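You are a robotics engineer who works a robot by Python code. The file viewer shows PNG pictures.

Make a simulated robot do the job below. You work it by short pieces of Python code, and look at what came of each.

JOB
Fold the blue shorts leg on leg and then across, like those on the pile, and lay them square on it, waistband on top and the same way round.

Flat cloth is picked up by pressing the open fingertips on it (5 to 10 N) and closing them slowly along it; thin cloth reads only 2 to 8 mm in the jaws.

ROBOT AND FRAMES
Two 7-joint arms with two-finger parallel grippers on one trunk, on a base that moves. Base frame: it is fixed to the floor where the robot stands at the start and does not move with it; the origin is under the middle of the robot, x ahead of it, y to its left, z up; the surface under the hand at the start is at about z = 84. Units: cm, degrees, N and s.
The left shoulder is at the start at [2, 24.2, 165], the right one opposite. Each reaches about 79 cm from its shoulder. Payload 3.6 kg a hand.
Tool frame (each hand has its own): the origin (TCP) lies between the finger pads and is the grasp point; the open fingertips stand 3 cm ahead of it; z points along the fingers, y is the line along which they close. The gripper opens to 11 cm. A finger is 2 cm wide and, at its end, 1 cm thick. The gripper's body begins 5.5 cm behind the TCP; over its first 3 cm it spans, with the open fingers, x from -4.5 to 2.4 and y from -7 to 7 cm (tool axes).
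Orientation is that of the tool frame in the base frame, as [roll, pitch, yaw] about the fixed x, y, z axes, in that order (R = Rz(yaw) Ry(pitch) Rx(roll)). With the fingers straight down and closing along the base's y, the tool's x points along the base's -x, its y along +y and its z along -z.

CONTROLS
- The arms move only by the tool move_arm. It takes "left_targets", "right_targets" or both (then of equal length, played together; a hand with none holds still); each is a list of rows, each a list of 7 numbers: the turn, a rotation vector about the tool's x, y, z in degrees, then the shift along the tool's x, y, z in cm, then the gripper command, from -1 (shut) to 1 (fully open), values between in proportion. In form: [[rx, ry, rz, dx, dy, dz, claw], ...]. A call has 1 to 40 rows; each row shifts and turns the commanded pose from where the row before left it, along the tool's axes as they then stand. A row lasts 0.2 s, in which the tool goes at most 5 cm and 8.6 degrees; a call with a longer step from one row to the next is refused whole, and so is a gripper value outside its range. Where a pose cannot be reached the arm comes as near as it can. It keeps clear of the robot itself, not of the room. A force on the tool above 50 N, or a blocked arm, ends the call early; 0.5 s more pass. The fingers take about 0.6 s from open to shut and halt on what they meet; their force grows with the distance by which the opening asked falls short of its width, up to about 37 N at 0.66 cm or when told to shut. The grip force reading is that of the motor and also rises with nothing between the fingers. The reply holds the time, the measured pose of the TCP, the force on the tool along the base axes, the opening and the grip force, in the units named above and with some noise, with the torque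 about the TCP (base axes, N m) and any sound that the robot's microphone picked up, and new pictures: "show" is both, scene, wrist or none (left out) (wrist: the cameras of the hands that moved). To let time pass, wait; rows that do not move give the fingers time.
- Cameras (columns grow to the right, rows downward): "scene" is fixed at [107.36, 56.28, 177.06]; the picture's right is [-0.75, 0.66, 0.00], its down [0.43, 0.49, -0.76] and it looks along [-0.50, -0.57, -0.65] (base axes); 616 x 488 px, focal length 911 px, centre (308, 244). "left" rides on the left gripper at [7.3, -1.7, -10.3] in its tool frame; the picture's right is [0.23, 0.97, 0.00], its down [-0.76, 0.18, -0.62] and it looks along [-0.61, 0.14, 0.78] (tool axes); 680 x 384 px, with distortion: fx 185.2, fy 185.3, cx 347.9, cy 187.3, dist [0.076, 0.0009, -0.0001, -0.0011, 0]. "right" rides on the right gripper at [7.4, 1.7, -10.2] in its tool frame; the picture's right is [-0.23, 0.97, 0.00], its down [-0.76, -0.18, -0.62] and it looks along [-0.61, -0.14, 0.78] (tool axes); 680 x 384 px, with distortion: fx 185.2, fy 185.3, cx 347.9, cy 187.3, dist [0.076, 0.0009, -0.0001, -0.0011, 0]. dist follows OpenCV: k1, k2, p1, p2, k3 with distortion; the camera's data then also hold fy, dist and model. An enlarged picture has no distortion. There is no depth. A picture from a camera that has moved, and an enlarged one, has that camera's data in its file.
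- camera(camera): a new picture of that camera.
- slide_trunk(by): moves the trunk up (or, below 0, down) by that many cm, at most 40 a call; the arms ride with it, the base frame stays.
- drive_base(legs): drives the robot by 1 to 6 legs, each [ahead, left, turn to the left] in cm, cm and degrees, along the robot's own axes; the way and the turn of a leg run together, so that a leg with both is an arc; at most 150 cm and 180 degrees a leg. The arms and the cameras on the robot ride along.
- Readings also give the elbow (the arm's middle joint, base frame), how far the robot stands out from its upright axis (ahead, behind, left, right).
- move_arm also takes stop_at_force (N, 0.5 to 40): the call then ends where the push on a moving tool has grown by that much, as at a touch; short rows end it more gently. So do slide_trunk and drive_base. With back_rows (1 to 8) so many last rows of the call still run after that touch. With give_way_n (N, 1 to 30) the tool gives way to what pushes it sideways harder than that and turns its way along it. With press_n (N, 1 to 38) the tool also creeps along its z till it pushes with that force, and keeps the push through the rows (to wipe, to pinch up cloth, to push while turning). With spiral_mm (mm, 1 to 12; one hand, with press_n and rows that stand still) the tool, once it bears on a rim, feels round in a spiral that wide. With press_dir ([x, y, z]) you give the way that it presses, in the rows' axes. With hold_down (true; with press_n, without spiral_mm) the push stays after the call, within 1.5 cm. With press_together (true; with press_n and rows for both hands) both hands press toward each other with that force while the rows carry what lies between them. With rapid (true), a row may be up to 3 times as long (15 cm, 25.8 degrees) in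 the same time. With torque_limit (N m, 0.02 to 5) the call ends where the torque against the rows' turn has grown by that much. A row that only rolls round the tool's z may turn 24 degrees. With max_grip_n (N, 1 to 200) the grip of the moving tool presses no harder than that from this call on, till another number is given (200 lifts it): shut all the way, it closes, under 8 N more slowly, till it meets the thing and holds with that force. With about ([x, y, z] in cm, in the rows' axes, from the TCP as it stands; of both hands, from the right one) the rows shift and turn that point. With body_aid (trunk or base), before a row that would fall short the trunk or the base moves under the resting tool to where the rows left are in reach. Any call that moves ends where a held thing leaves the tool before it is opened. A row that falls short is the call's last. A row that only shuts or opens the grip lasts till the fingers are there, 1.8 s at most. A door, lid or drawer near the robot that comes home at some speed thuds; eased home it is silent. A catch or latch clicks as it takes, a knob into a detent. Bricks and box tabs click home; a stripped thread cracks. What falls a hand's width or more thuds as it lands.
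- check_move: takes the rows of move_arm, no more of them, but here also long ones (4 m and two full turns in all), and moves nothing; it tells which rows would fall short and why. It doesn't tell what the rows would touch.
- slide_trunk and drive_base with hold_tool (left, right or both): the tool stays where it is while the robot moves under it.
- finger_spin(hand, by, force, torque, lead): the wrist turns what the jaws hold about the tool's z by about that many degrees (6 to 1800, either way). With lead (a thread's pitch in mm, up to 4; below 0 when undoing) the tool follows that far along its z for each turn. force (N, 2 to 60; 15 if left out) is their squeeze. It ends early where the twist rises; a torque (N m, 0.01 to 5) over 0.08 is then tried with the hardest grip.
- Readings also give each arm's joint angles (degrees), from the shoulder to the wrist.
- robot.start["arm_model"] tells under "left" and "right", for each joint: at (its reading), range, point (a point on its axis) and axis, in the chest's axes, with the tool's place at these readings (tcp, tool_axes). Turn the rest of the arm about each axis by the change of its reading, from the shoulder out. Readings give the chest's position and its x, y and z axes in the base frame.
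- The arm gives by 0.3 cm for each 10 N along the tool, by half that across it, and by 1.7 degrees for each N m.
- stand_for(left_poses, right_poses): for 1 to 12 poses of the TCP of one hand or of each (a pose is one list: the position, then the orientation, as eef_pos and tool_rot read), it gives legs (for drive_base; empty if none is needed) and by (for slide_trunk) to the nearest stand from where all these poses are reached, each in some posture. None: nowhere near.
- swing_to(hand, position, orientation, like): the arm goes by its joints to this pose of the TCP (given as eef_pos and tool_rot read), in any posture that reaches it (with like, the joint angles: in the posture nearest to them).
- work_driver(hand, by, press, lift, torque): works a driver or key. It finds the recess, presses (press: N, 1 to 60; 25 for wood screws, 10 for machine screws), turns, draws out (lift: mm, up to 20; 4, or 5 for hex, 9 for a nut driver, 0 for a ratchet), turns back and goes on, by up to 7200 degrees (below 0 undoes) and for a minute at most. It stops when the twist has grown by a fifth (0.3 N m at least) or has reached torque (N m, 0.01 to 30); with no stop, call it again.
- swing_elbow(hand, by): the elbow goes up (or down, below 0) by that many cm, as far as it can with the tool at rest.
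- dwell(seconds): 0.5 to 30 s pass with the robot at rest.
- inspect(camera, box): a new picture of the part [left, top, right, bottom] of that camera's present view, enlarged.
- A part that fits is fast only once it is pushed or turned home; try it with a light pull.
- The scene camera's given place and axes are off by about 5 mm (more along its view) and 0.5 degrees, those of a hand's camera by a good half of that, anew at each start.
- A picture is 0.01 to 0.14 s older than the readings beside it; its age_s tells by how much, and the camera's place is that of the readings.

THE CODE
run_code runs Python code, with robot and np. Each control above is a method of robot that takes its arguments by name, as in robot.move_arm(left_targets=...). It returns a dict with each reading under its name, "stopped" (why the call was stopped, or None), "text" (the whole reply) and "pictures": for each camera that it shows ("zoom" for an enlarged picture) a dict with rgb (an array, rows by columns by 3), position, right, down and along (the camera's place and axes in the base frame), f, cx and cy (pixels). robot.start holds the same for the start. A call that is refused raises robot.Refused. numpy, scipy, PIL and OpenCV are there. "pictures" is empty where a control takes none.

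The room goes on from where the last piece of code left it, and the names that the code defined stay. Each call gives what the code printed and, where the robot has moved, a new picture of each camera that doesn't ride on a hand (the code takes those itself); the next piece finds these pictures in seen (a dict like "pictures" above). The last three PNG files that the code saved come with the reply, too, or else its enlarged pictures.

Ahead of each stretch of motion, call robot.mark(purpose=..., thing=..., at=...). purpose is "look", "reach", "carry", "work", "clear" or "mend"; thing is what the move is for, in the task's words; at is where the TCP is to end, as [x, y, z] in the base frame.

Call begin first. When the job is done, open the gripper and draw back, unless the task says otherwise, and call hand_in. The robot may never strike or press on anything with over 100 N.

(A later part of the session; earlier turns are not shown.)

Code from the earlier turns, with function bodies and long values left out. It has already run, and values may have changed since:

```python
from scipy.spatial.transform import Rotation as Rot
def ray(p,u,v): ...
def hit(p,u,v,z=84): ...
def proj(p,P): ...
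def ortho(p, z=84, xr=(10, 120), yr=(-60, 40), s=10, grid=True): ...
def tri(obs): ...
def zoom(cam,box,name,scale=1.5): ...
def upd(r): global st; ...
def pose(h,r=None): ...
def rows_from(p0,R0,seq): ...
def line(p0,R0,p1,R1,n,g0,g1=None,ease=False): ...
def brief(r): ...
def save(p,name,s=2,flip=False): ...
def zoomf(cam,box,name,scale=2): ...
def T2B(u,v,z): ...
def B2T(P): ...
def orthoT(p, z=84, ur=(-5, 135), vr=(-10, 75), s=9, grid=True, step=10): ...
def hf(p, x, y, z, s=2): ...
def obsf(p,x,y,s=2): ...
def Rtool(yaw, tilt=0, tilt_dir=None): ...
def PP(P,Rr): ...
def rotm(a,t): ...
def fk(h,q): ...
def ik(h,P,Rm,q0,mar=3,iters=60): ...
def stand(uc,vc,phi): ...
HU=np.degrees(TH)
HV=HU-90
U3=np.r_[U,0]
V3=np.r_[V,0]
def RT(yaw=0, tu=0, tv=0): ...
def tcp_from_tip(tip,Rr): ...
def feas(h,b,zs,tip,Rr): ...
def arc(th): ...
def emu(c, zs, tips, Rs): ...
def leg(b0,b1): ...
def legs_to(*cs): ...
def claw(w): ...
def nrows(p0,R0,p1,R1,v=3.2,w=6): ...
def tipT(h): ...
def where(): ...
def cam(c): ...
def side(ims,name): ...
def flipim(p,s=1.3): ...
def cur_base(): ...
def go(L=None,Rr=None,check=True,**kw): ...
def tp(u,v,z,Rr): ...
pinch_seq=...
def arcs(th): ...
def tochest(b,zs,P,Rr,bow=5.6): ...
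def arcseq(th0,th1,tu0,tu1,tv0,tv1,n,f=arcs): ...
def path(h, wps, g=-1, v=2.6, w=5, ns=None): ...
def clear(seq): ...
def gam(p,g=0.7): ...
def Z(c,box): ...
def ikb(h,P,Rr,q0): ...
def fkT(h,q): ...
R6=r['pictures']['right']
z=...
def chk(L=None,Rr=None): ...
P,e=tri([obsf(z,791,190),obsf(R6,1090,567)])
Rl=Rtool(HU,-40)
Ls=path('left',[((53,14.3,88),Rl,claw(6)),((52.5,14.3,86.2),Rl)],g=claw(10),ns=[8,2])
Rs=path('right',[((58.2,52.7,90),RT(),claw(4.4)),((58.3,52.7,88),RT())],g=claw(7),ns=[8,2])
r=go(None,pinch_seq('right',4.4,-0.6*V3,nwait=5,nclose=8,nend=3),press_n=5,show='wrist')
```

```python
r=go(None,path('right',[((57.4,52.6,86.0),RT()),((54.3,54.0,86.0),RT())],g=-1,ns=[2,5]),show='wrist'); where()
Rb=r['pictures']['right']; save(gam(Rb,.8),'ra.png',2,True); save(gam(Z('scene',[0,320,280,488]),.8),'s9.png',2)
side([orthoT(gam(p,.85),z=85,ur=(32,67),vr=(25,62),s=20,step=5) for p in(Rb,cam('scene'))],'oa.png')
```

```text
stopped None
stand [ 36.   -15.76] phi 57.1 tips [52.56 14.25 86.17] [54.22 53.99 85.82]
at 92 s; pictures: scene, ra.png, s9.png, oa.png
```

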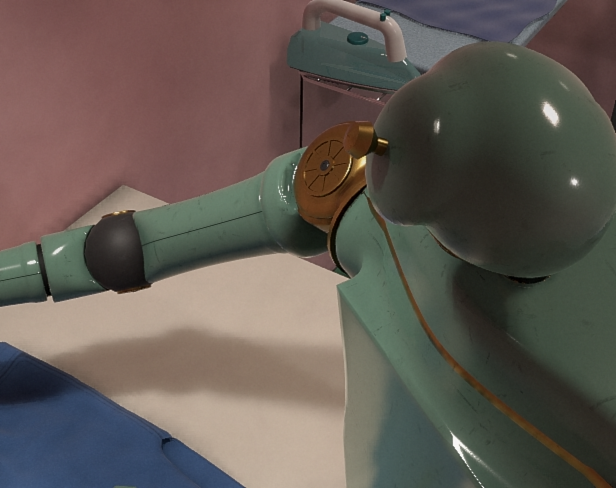

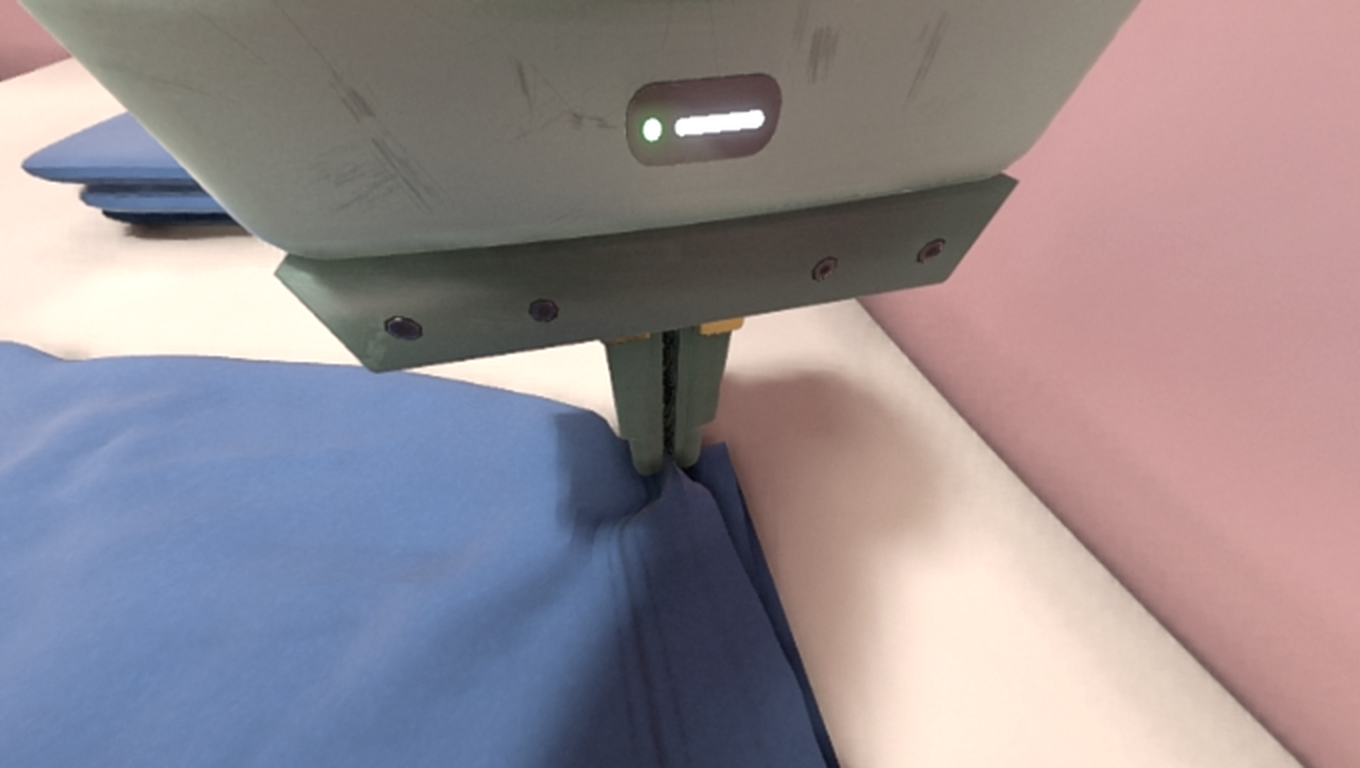

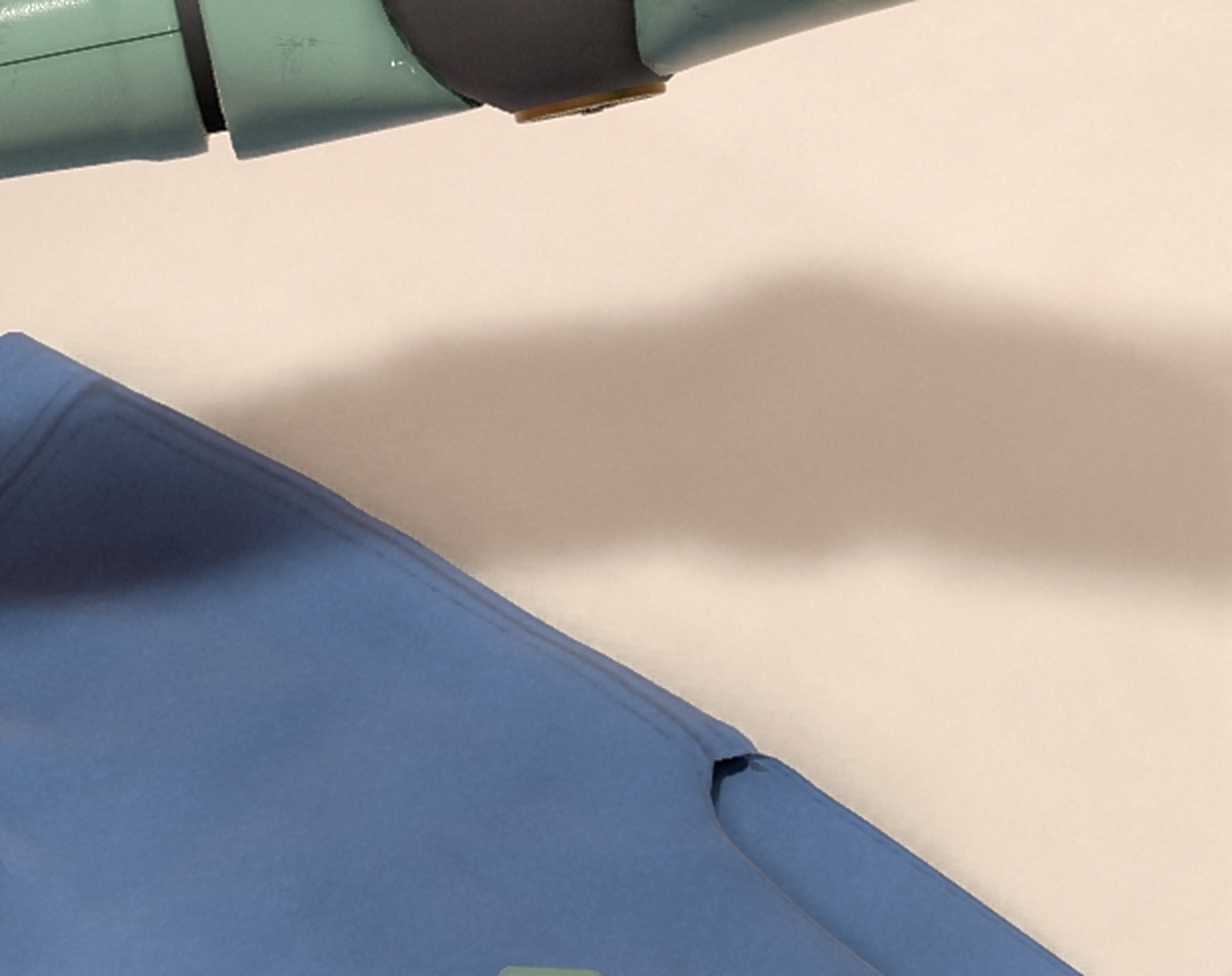

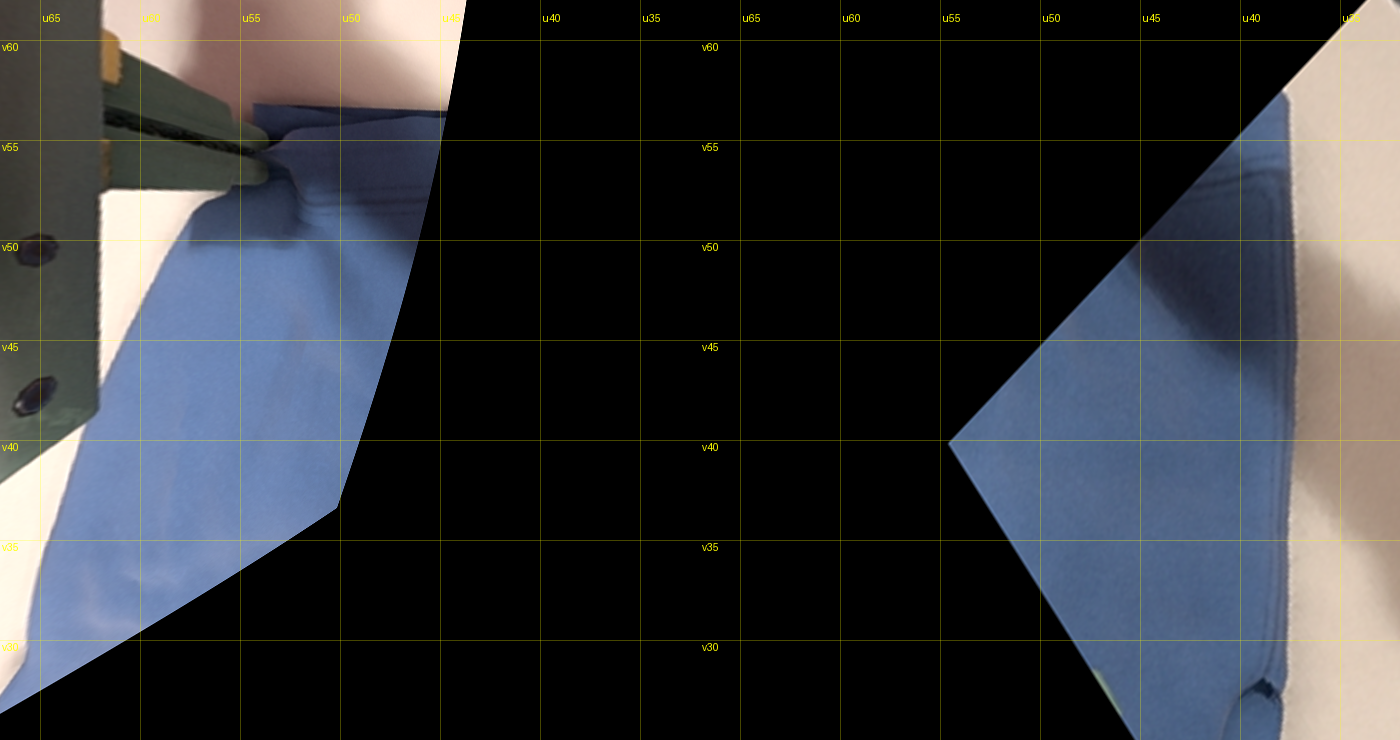

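```python
Rs=path('right',[((53.4,54.1,86.3),RT(),-1),((53.4,54.6,86.2),RT(),claw(3.5)),((53,54,90),RT(),claw(4.6)),((47,51.5,95),RT(),claw(4.6))],g=-1,ns=[2,4,2,4])
r=go(None,Rs)
robot.mark(purpose='mend',thing='blue shorts: hem ruck',at=tp(40.5,14,85.4,Rl).tolist())
r=go(path('left',[((52,14.3,84.6),Rl)],g=claw(6),ns=[12]),None,stop_at_force=1.2); where(); print(r['left_contact_force'])
Rb=cam('right'); save(gam(Z('right',[230,30,450,230]),.8),'ra.png',2,True)
side([orthoT(gam(p,.85),z=85,ur=(32,72),vr=(5,62),s=16,step=5) for p in(Rb,cam('scene'))],'oa.png')
```

```text
stopped None
stopped stopped in row 10 (left hand): the force on the tool changed by as much as was asked; the commanded pose now lies on the row's line, as far along as the tool got
stand [ 36.   -15.76] phi 57.1 tips [52.15 14.27 85.21] [47.08 51.36 95.02]
[0.8, 0.9, 0.2]
at 98 s; pictures: scene, ra.png, oa.png
```

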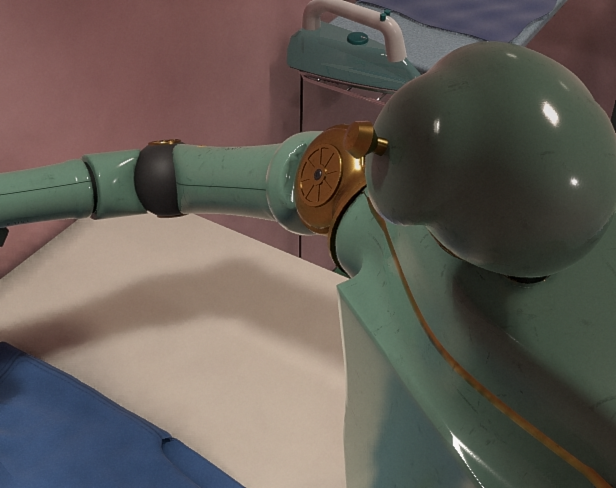

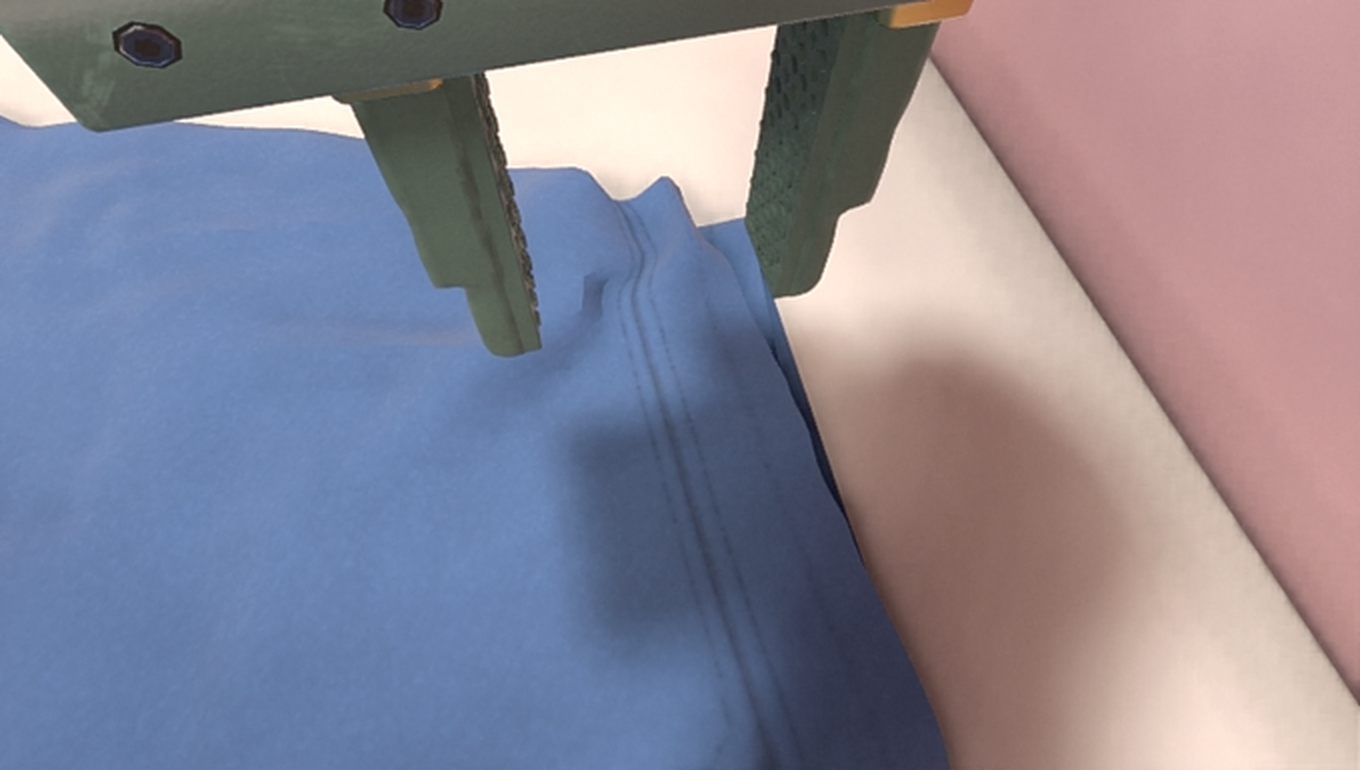

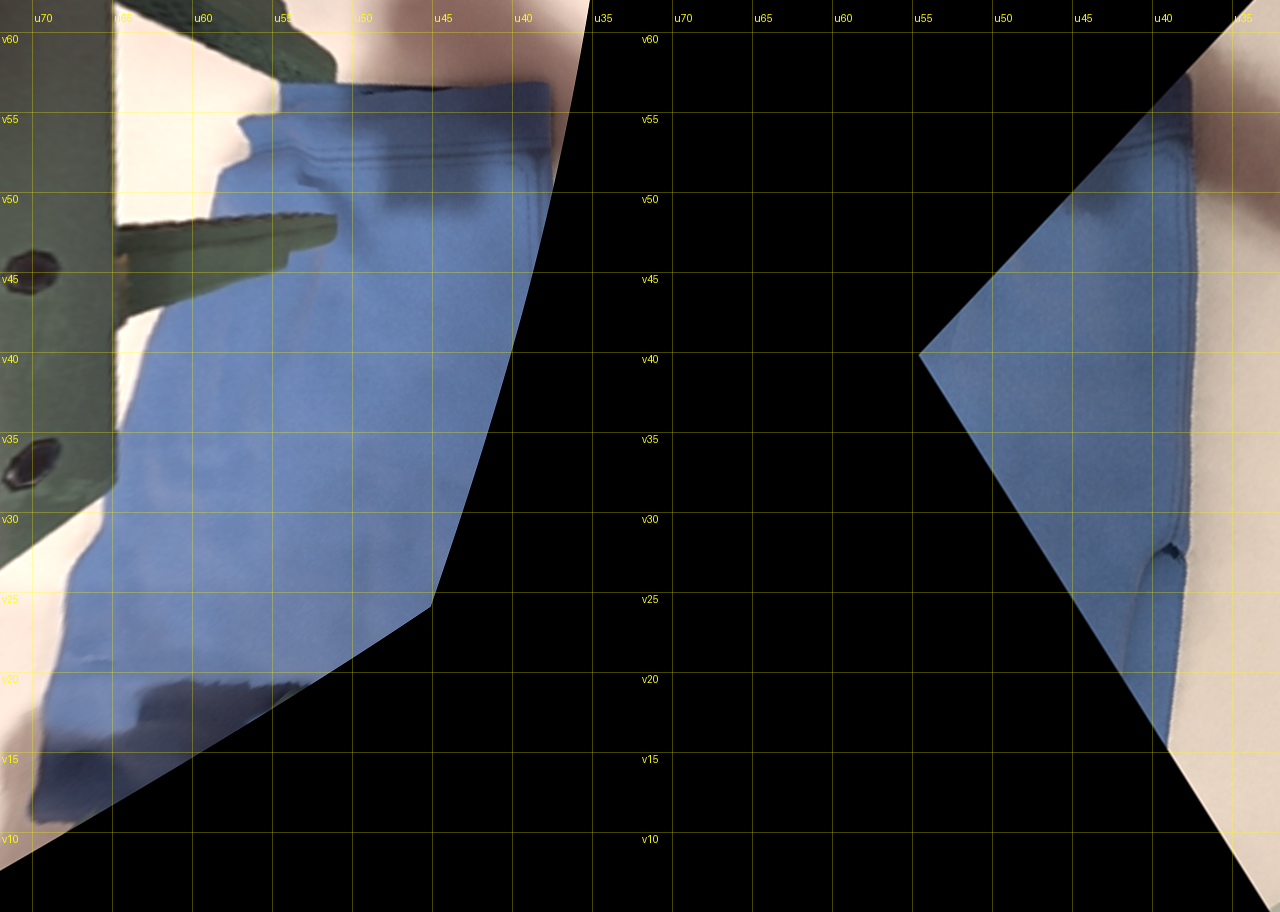

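```python
gl=claw(6)
r=go(path('left',[((50.5,14.5,87.3),Rl),((43.6,14.8,87.3),Rl),((42.8,14.8,85.7),Rl)],g=gl,ns=[2,3,2]))
if r:
    r=go(path('left',[((42.8,14.8,84.8),Rl)],g=gl,ns=[7]),None,stop_at_force=1.0); where(); print(r['left_contact_force'])
    z0=tipT('left')[2]; La0=cam('left')
    r=go(path('left',[((40.4,14.2,z0),Rl)],g=gl,ns=[6]),None,show='wrist'); where(); print(r['left_contact_force'])
    La=r['pictures']['left']
    side([orthoT(gam(p,.75),z=84.6,ur=(32,62),vr=(0,30),s=24,step=5) for p in (La0,La)],'oa.png')
```

```text
stopped None
stopped stopped in row 6 (left hand): the force on the tool changed by as much as was asked; the commanded pose now lies on the row's line, as far along as the tool got
stand [ 35.99 -15.76] phi 57.1 tips [42.82 14.85 85.25] [47.07 51.36 95.02]
[0.8, 1.6, 0.1]
stopped None
stand [ 35.99 -15.76] phi 57.1 tips [40.44 14.15 85.23] [47.07 51.36 95.03]
[1.1, 1.2, -0.9]
at 103 s; pictures: scene, oa.png
```

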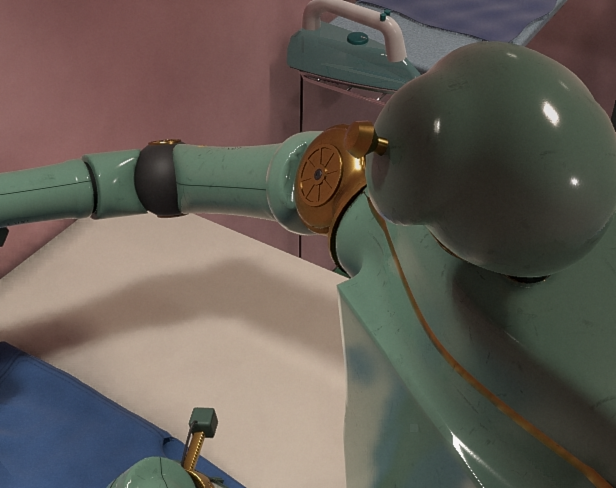

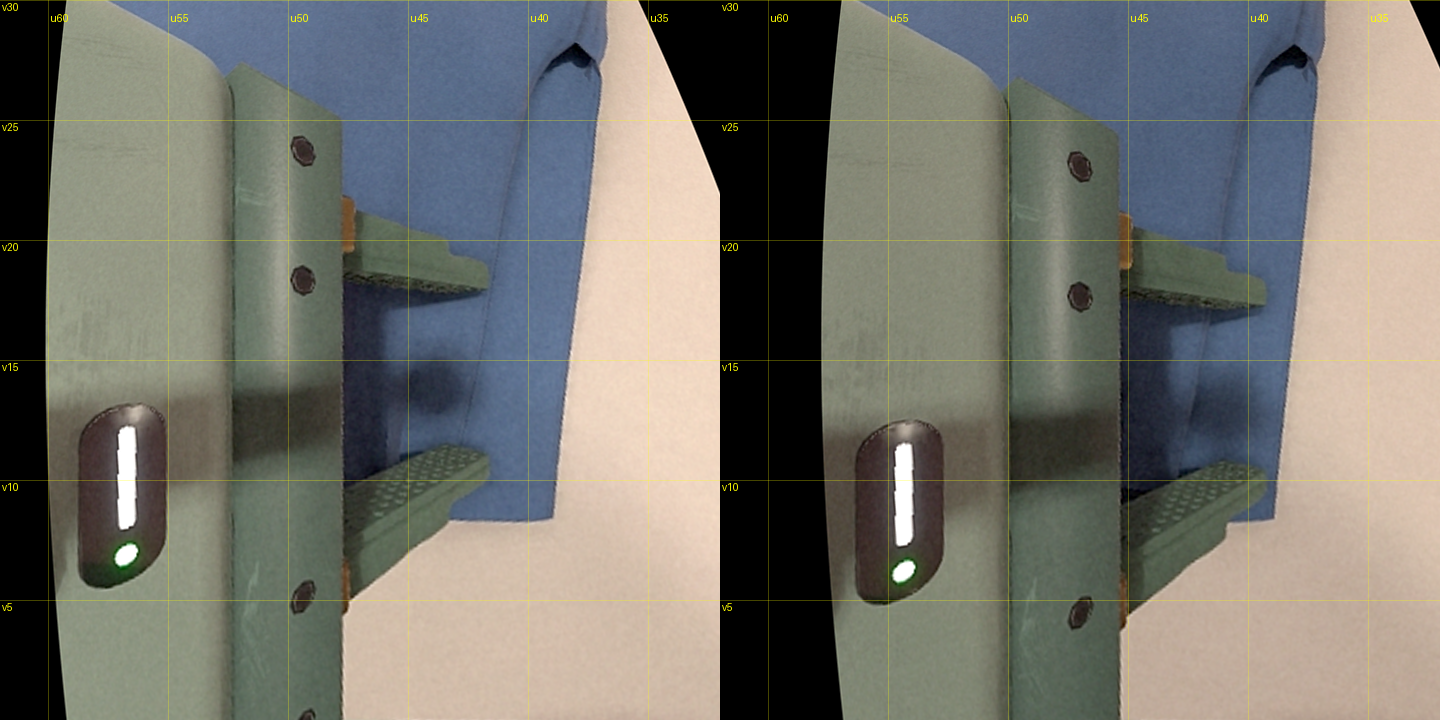

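```python
Rl2=Rtool(HU,-36)
Ls=path('left',[((41.5,14.4,87.6),Rl),((48.6,14.6,87.6),Rl2),((49.4,14.6,85.38),Rl2),((39.5,14.2,85.33),Rl2),((40,14,88),Rl)],g=gl,ns=[2,3,3,12,2])
robot.mark(purpose='mend',thing='blue shorts: hem ruck',at=Ls[-1][0].tolist())
r=go(Ls,None,show='wrist')
if r:
    where(); La=r['pictures']['left']; save(gam(La,.75),'la.png',2,True)
    side([orthoT(gam(La,.75),z=84.6,ur=(32,62),vr=(0,30),s=24,step=5)],'oa.png')
```

```text
stopped None
stand [ 35.99 -15.76] phi 57.1 tips [40.04 14.07 87.9 ] [47.07 51.36 95.02]
at 108 s; pictures: scene, la.png, oa.png
```

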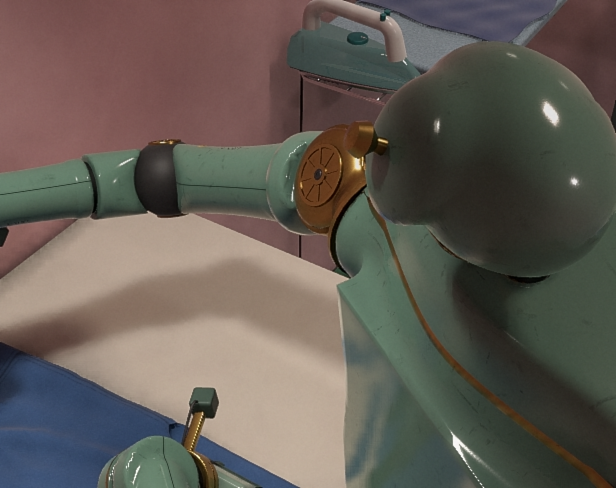

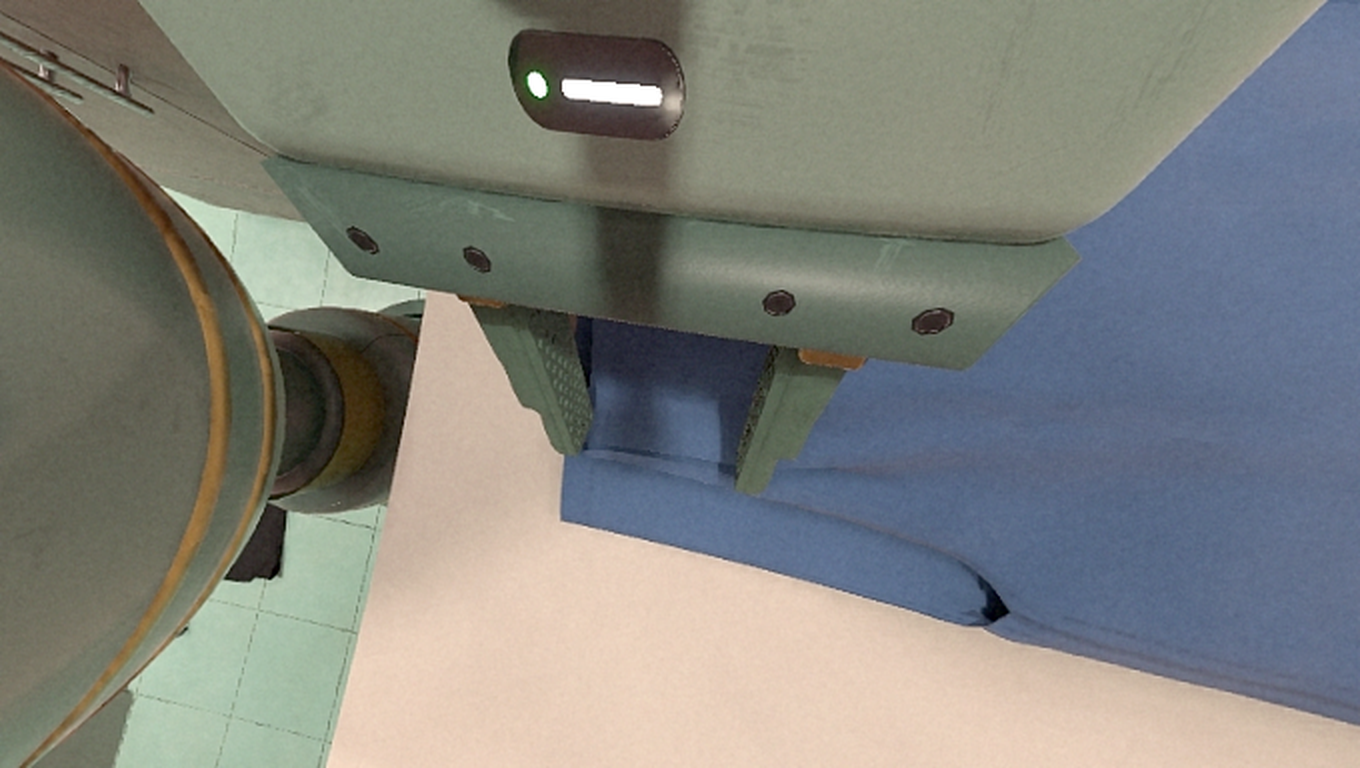

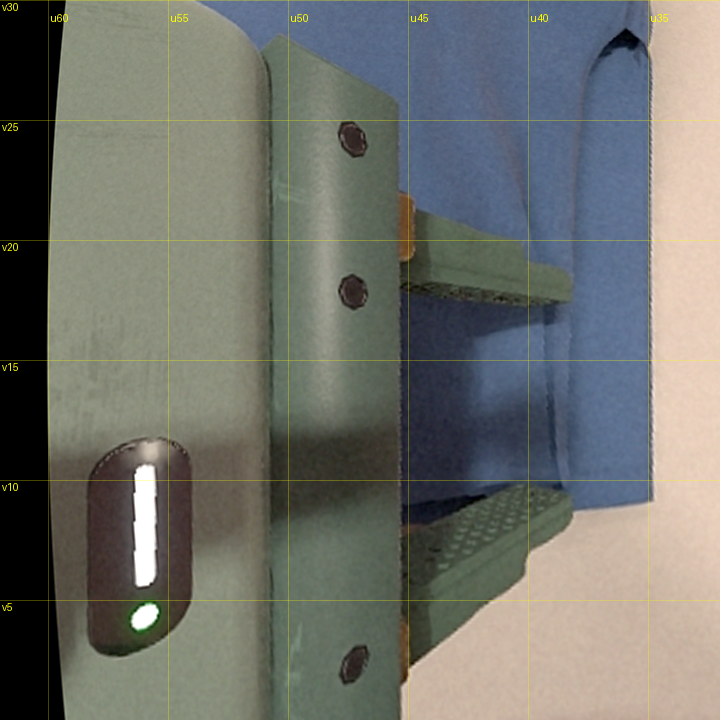

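```python
Ls=path('left',[((44,13,94),Rl),((54,10,108),RT(0,-28,24))],g=gl,ns=[3,6])
robot.mark(purpose='clear',thing='blue shorts',at=Ls[-1][0].tolist())
r=go(Ls,None,show='wrist')
if r:
    brief(r); where(); Lc=r['pictures']['left']; Rc_=cam('right')
    zl=Z('left',[190,0,470,230]); save(gam(zl,.75),'la.png',2,True)
    side([orthoT(gam(p,.8),z=84.7,ur=(28,74),vr=(0,62),s=15,step=5) for p in (zl,Rc_)],'oa.png')
```

```text
stopped None
t 110.4 stopped None
left [85.18, 14.83, 110.42] [-155.9, -26.3, -169.4] F [-0.7, 1.9, -0.4] gap 6.03 gf 0.0 elb [102.59, 50.31, 122.4] q [90.3, 13.8, -82.9, 116.8, 111.8, -73.7, 155.3]
right [89.16, -28.26, 98.01] [-179.8, 0.0, -163.5] F [-0.2, -0.1, -0.2] gap 4.55 gf 0.0 elb [61.7, -20.2, 112.31] q [39.5, 59.0, -21.4, 83.7, 107.9, -127.8, 18.0]
base [59.41, 33.03, -16.3] chest [62.95, 31.98, 125.03] [0.9541, -0.2832, -0.0969] [-36.3, 40.0] [52.0, 32.0, 35.0, 58.0]
stand [ 35.99 -15.77] phi 57.1 tips [ 54.1    9.98 107.96] [47.08 51.35 95.01]
at 110 s; pictures: scene, la.png, oa.png
```

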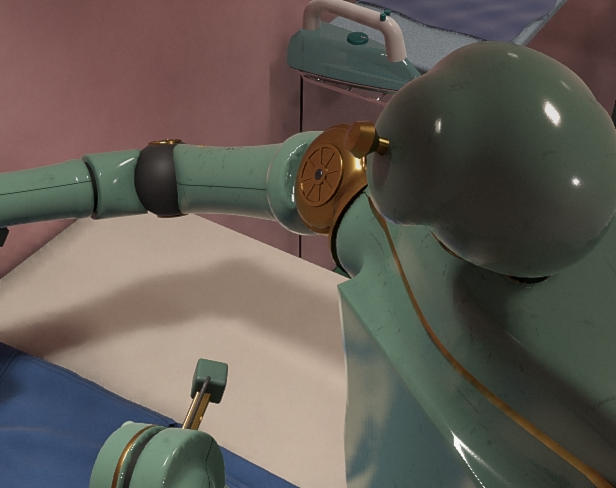

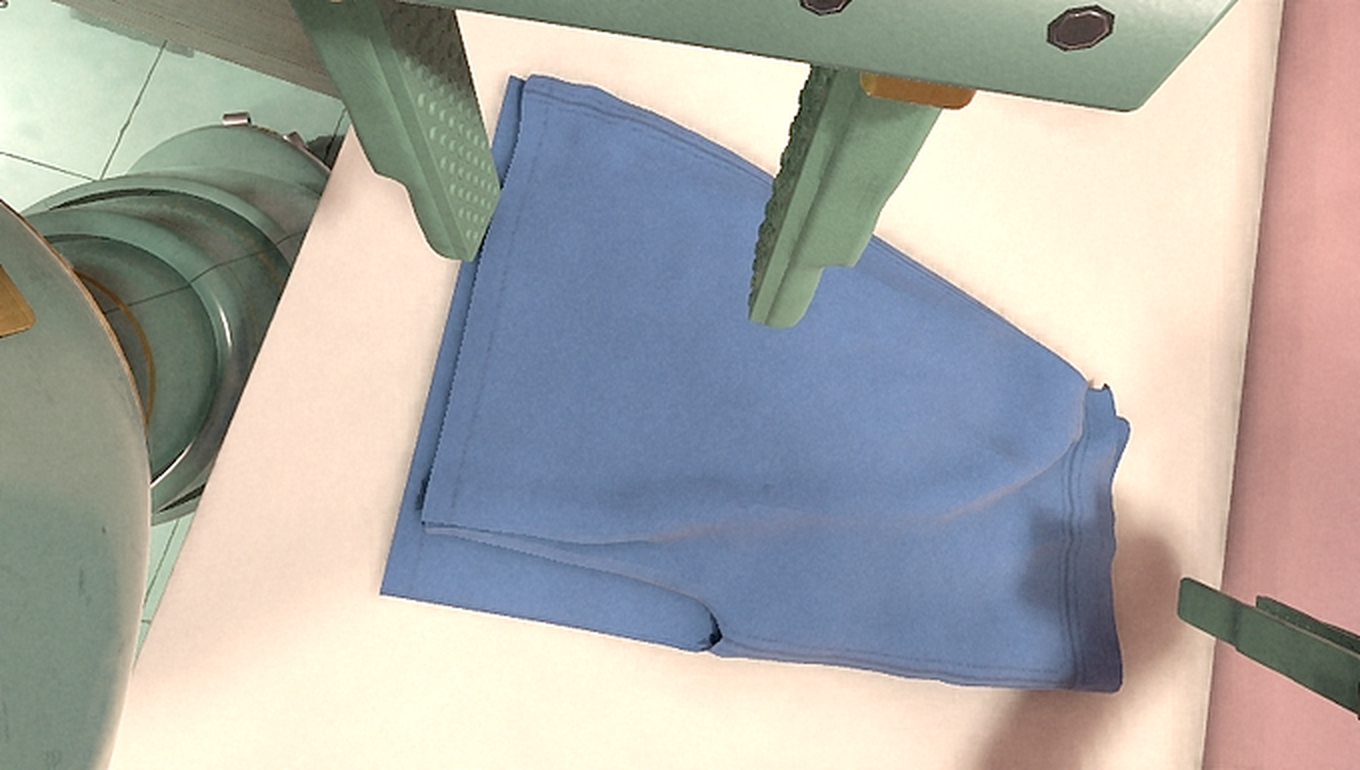

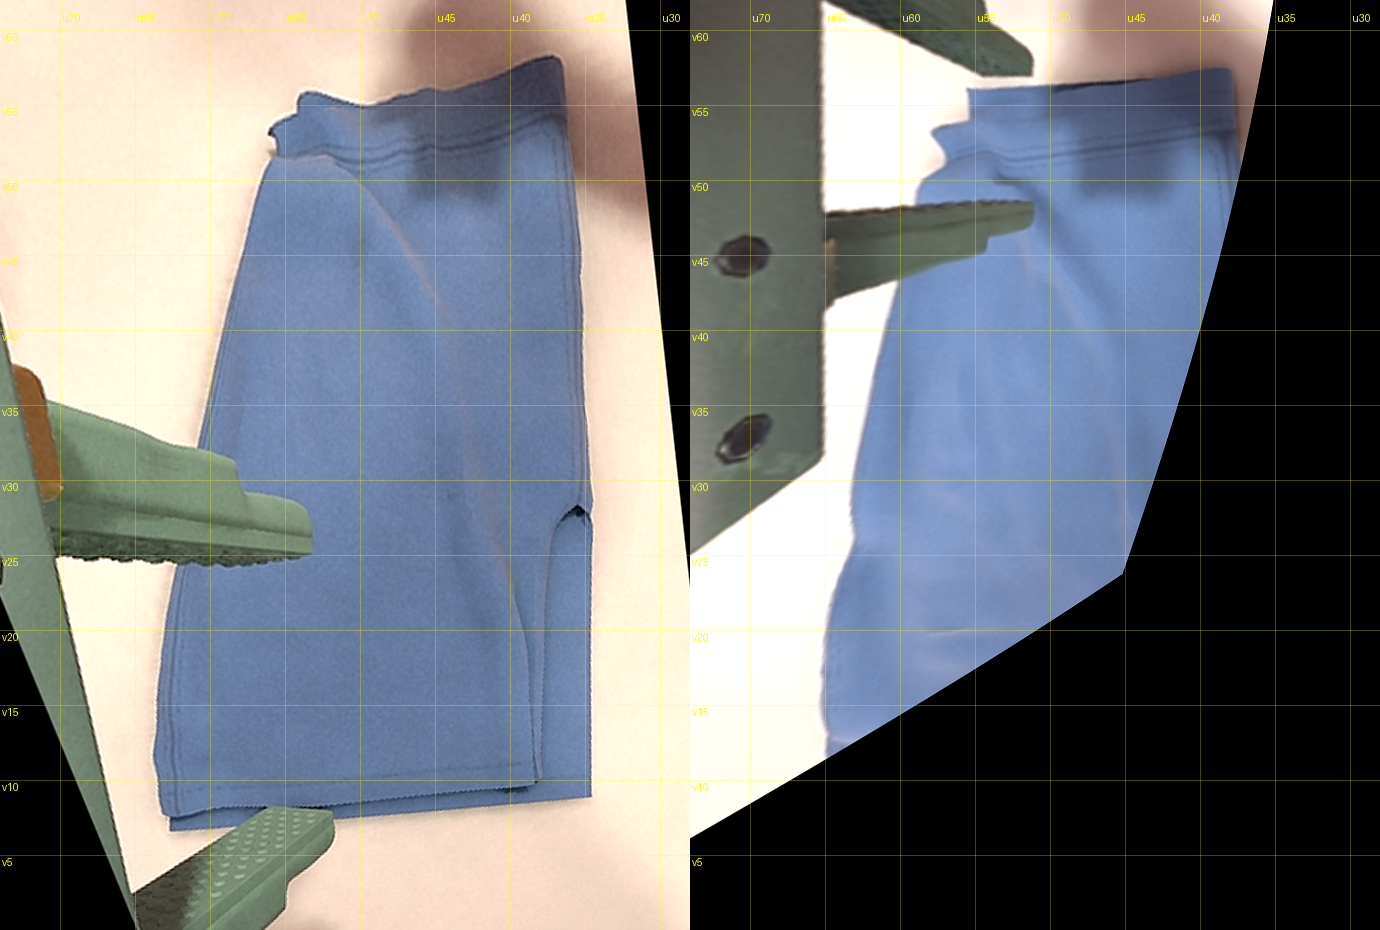

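```python
ya=4.7; a2=np.array([np.sin(np.radians(ya)),np.cos(np.radians(ya))]); A3=a2[0]*U3+a2[1]*V3
def RW(t=0): return Rtool(HU+ya,t,HV+ya) if t else Rtool(HU+ya)
P0=np.array([47.5,52.2])
def f2(th,z0=85.2,zend=86.6):
    t=np.radians(th); c=P0-(2.0+16.6)*a2
    p=c+16.6*np.cos(t)*a2; return (p[0],p[1],z0+(zend-z0)*th/180+13.5*np.sin(t))
Ls=path('left',[((66,6,106),RT(0,-15,24))],g=gl,ns=[5])
Rs=path('right',[((*P0,86.0),RW(),claw(5))],g=claw(4.6),ns=[5])
for tend in (0,15,25,35):
    full=path('right',[((*P0,85.0),RW())]+[(f2(th),RW(tend*th/180)) for th in range(0,181,15)],ns=[1]*14)
    print(tend,chk([Ls[-1]]*len(full),full))
```

```text
0 right hand would fall short: row 11, 12, 13 (row 11: joint 4 at its end (1 is at the shoulder); short by 0.8 cm and 0.0 degrees; another posture of the arm reaches the last pose; with body_aid the robot looks for a place from which the rows are in reach)
15 right hand would fall short: row 10, 11, 12, 13, 14 (row 10: joint 4 at its end (1 is at the shoulder); short by 1.7 cm and 1.0 degrees; the last pose is in reach with the trunk moved by 5.0 cm; with body_aid the robot looks for a place from which the rows are in reach)
25 right hand would fall short: row 10, 11, 12, 13, 14 (row 10: joint 4 at its end (1 is at the shoulder); short by 3.8 cm and 2.0 degrees; another posture of the arm reaches the last pose; with body_aid the robot looks for a place from which the rows are in reach)
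35 right hand would fall short: row 9, 10, 11, 12, 13, 14 (row 9: joint 4 at its end (1 is at the shoulder); short by 1.3 cm and 1.0 degrees; the last pose is in reach with the trunk moved by 5.0 cm; with body_aid the robot looks for a place from which the rows are in reach)
at 110 s; pictures: scene
```

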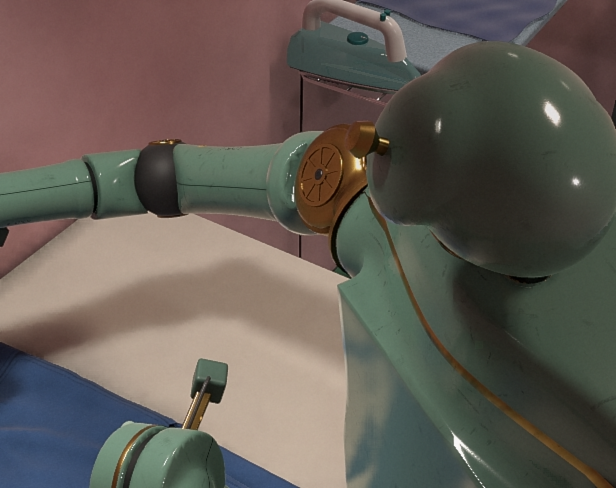

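```python
def shift_seq(seq,c):
    b0=cur_base(); b1=stand(*c); Rz=Rot.from_euler('z',b0[2]-b1[2],degrees=True)
    return [(Rz.apply(p-[b1[0],b1[1],0])+[b0[0],b0[1],0],Rz*Q,g_) for p,Q,g_ in seq]
for c in [(27,-15.8,57),(24,-15.8,60),(24,-17,66)]:
  for tend in (20,35,50):
    full=[(tp(*P0,85.0,RW()),RW(),0)]+[(tp(*f2(th),RW(tend*th/180)),RW(tend*th/180),0) for th in range(0,181,15)]
    print(c,tend,chk([Ls[-1]]*len(full),shift_seq(full,c))[:200])
```

```text
(27, -15.8, 57) 20 every row is in reach
(27, -15.8, 57) 35 every row is in reach
(27, -15.8, 57) 50 every row is in reach
(24, -15.8, 60) 20 every row is in reach
(24, -15.8, 60) 35 every row is in reach
(24, -15.8, 60) 50 every row is in reach
(24, -17, 66) 20 every row is in reach
(24, -17, 66) 35 every row is in reach
(24, -17, 66) 50 every row is in reach
at 110 s; pictures: scene
```

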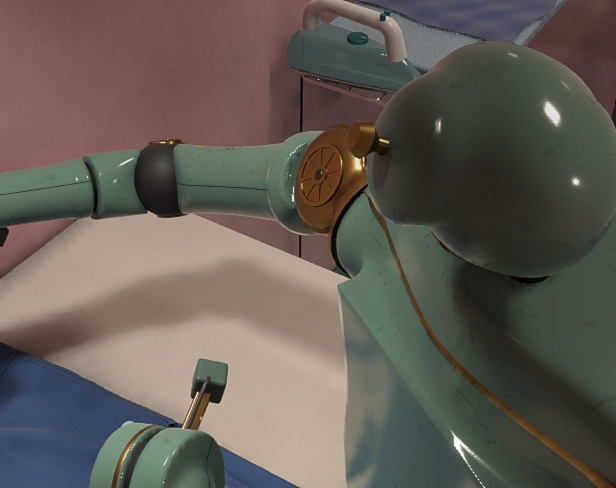

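```python
robot.mark(purpose='reach',thing='blue shorts, waistband',at=tp(*P0,85,RW()).tolist())
r=upd(robot.drive_base(legs=legs_to((24,-17,66)),hold_tool='right')); print(r['stopped']); where()
Rlk=Rtool(HU-95,18)
pl,Rl0=pose('left'); n=nrows(pl,Rl0,tp(60,-5,110,Rlk),Rlk,3.2,7)
Ls=path('left',[((60,-5,110),Rlk,1)],g=gl,ns=[n])
Rs=path('right',[((*P0,87.0),RW(),claw(5))],g=claw(4.6),ns=[n])
r=go(Ls,Rs,show='wrist')
if r:
    brief(r); where(); Lc,Rc_=r['pictures']['left'],r['pictures']['right']
    save(gam(Lc,.8),'la.png',2,True)
    side([orthoT(gam(Lc,.8),z=84.7,ur=(28,74),vr=(0,62),s=12,step=5),orthoT(gam(Rc_,.8),z=84.9,ur=(34,62),vr=(38,62),s=30,step=5)],'oa.png')
```

```text
None
stand [ 23.98 -16.97] phi 66.1 tips [ 45.95   5.62 107.94] [47.25 51.28 95.03]
stopped None
t 116.9 stopped None
left [85.52, 30.41, 112.88] [-179.9, 18.0, 101.2] F [-1.3, 0.6, -0.1] gap 10.99 gf 0.1 elb [86.01, 63.7, 122.01] q [87.7, 30.3, -69.2, 123.0, 123.2, -110.6, 55.5]
right [89.74, -29.02, 90.04] [179.9, 0.0, -159.3] F [0.4, -0.2, 0.0] gap 4.85 gf 0.0 elb [62.89, -18.21, 109.9] q [45.3, 47.9, -22.7, 57.8, 87.7, -112.6, -1.6]
base [48.09, 30.87, -7.3] chest [51.22, 30.33, 125.03] [0.9868, -0.1298, -0.097] [-36.4, 40.0] [55.0, 32.0, 44.0, 60.0]
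stand [ 24. -17.] phi 66.1 tips [ 60.06  -5.05 110.03] [47.42 52.23 87.04]
at 117 s; pictures: scene, la.png, oa.png
```

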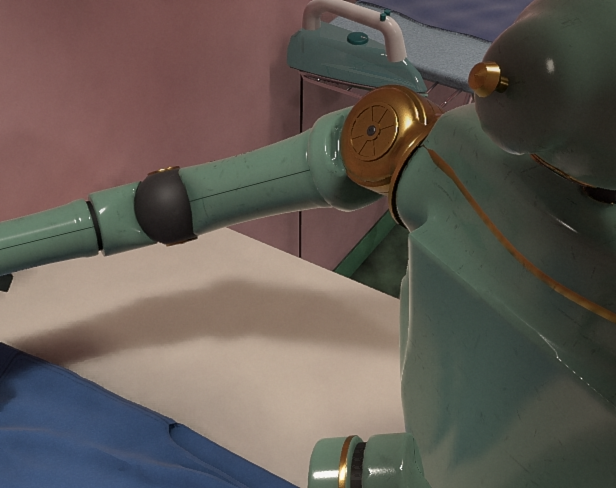

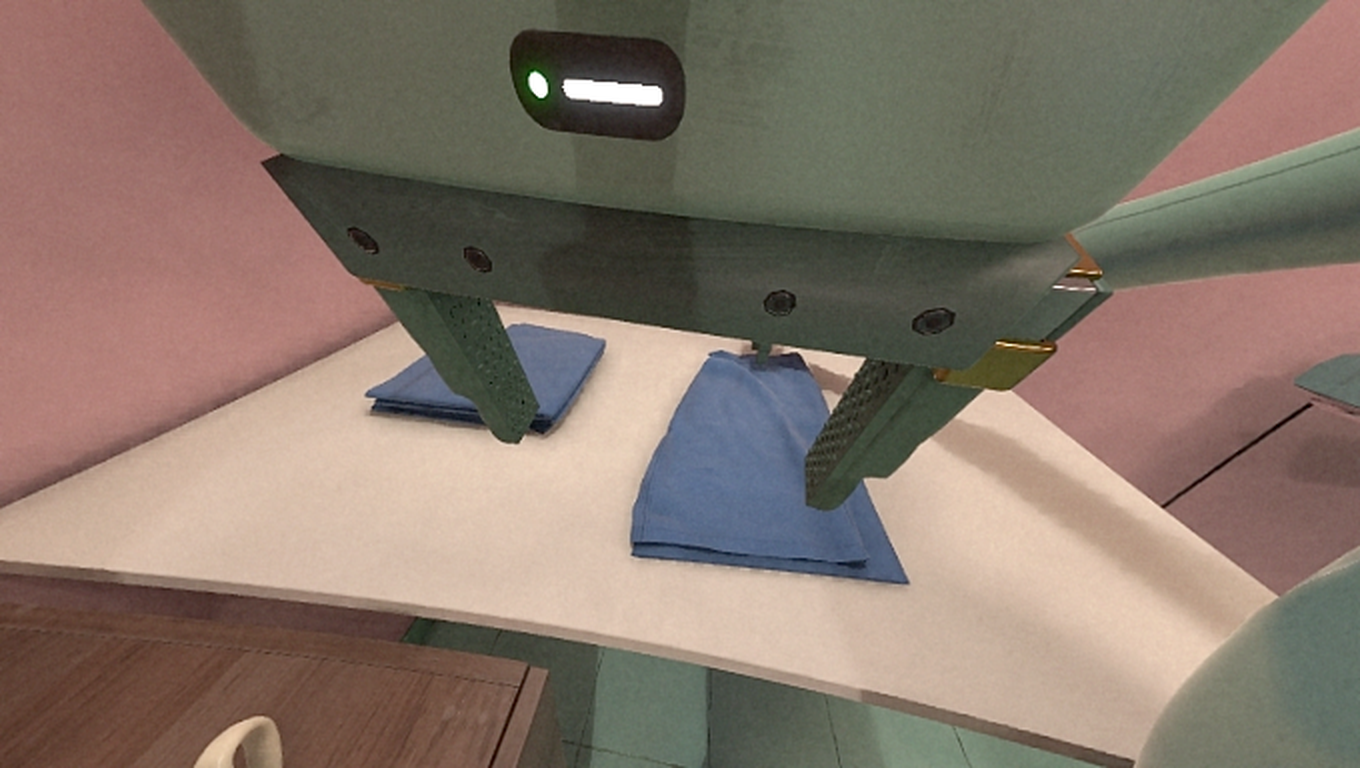

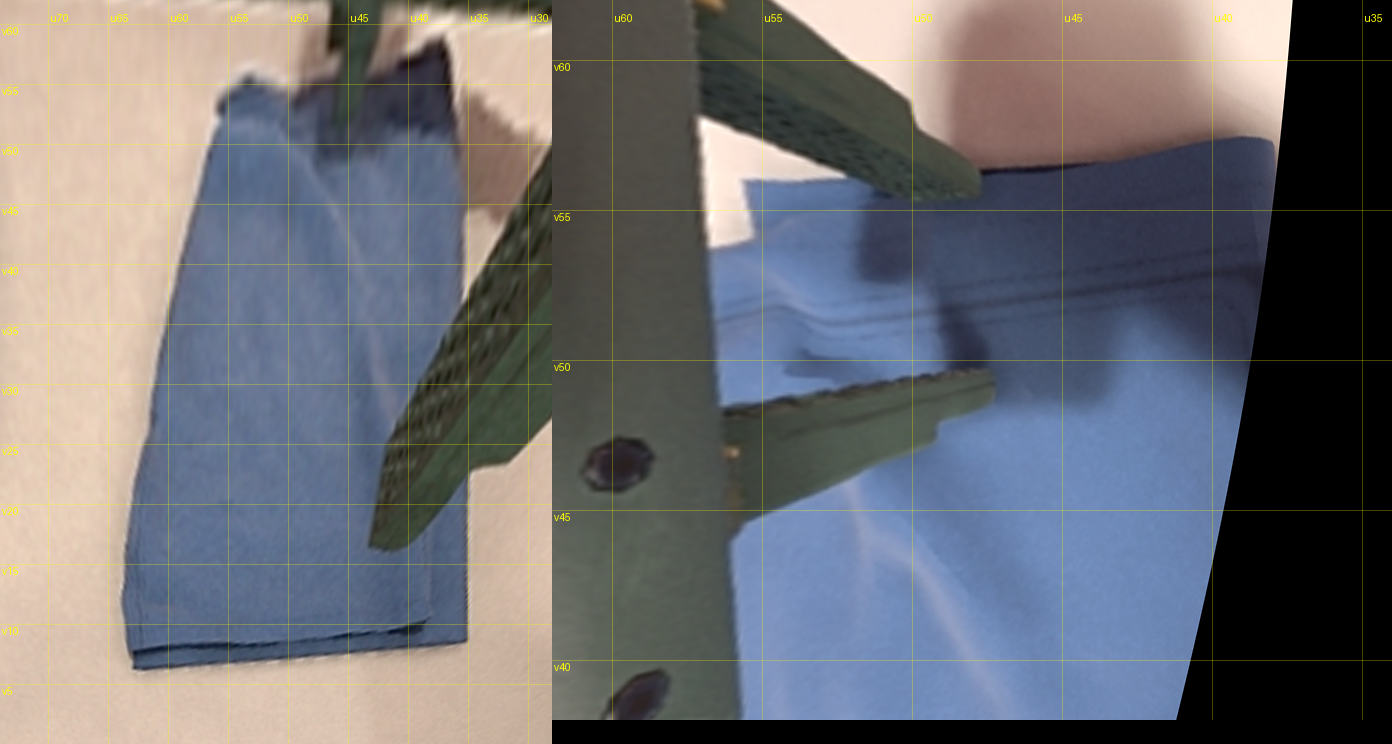

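```python
P0=np.array([47.3,51.6])
r=go(None,path('right',[((*P0,85.4),RW(),claw(5.5))],g=claw(5),ns=[2]))
robot.mark(purpose='work',thing='blue shorts: pinch the waistband',at=tp(47.1,49.6,84.8,RW()).tolist())
r=go(None,pinch_seq('right',5.5,-2.0*A3,nwait=5,nclose=10,nend=3),press_n=8,show='wrist'); where(); print(r['right_contact_force'],r['right_finger_gap'],r['right_finger_force'])
save(gam(Z('right',[250,60,450,230]),.7),'ra.png',2,True); save(gam(Z('left',[240,130,380,230]),.8),'la.png',2,True)
```

```text
stopped None
stopped None
stand [ 24.   -17.05] phi 66.1 tips [ 59.94  -5.05 110.01] [47.16 49.75 84.89]
[0.1, -0.9, 6.9] 0.85 20.5
at 122 s; pictures: scene, ra.png, la.png
```

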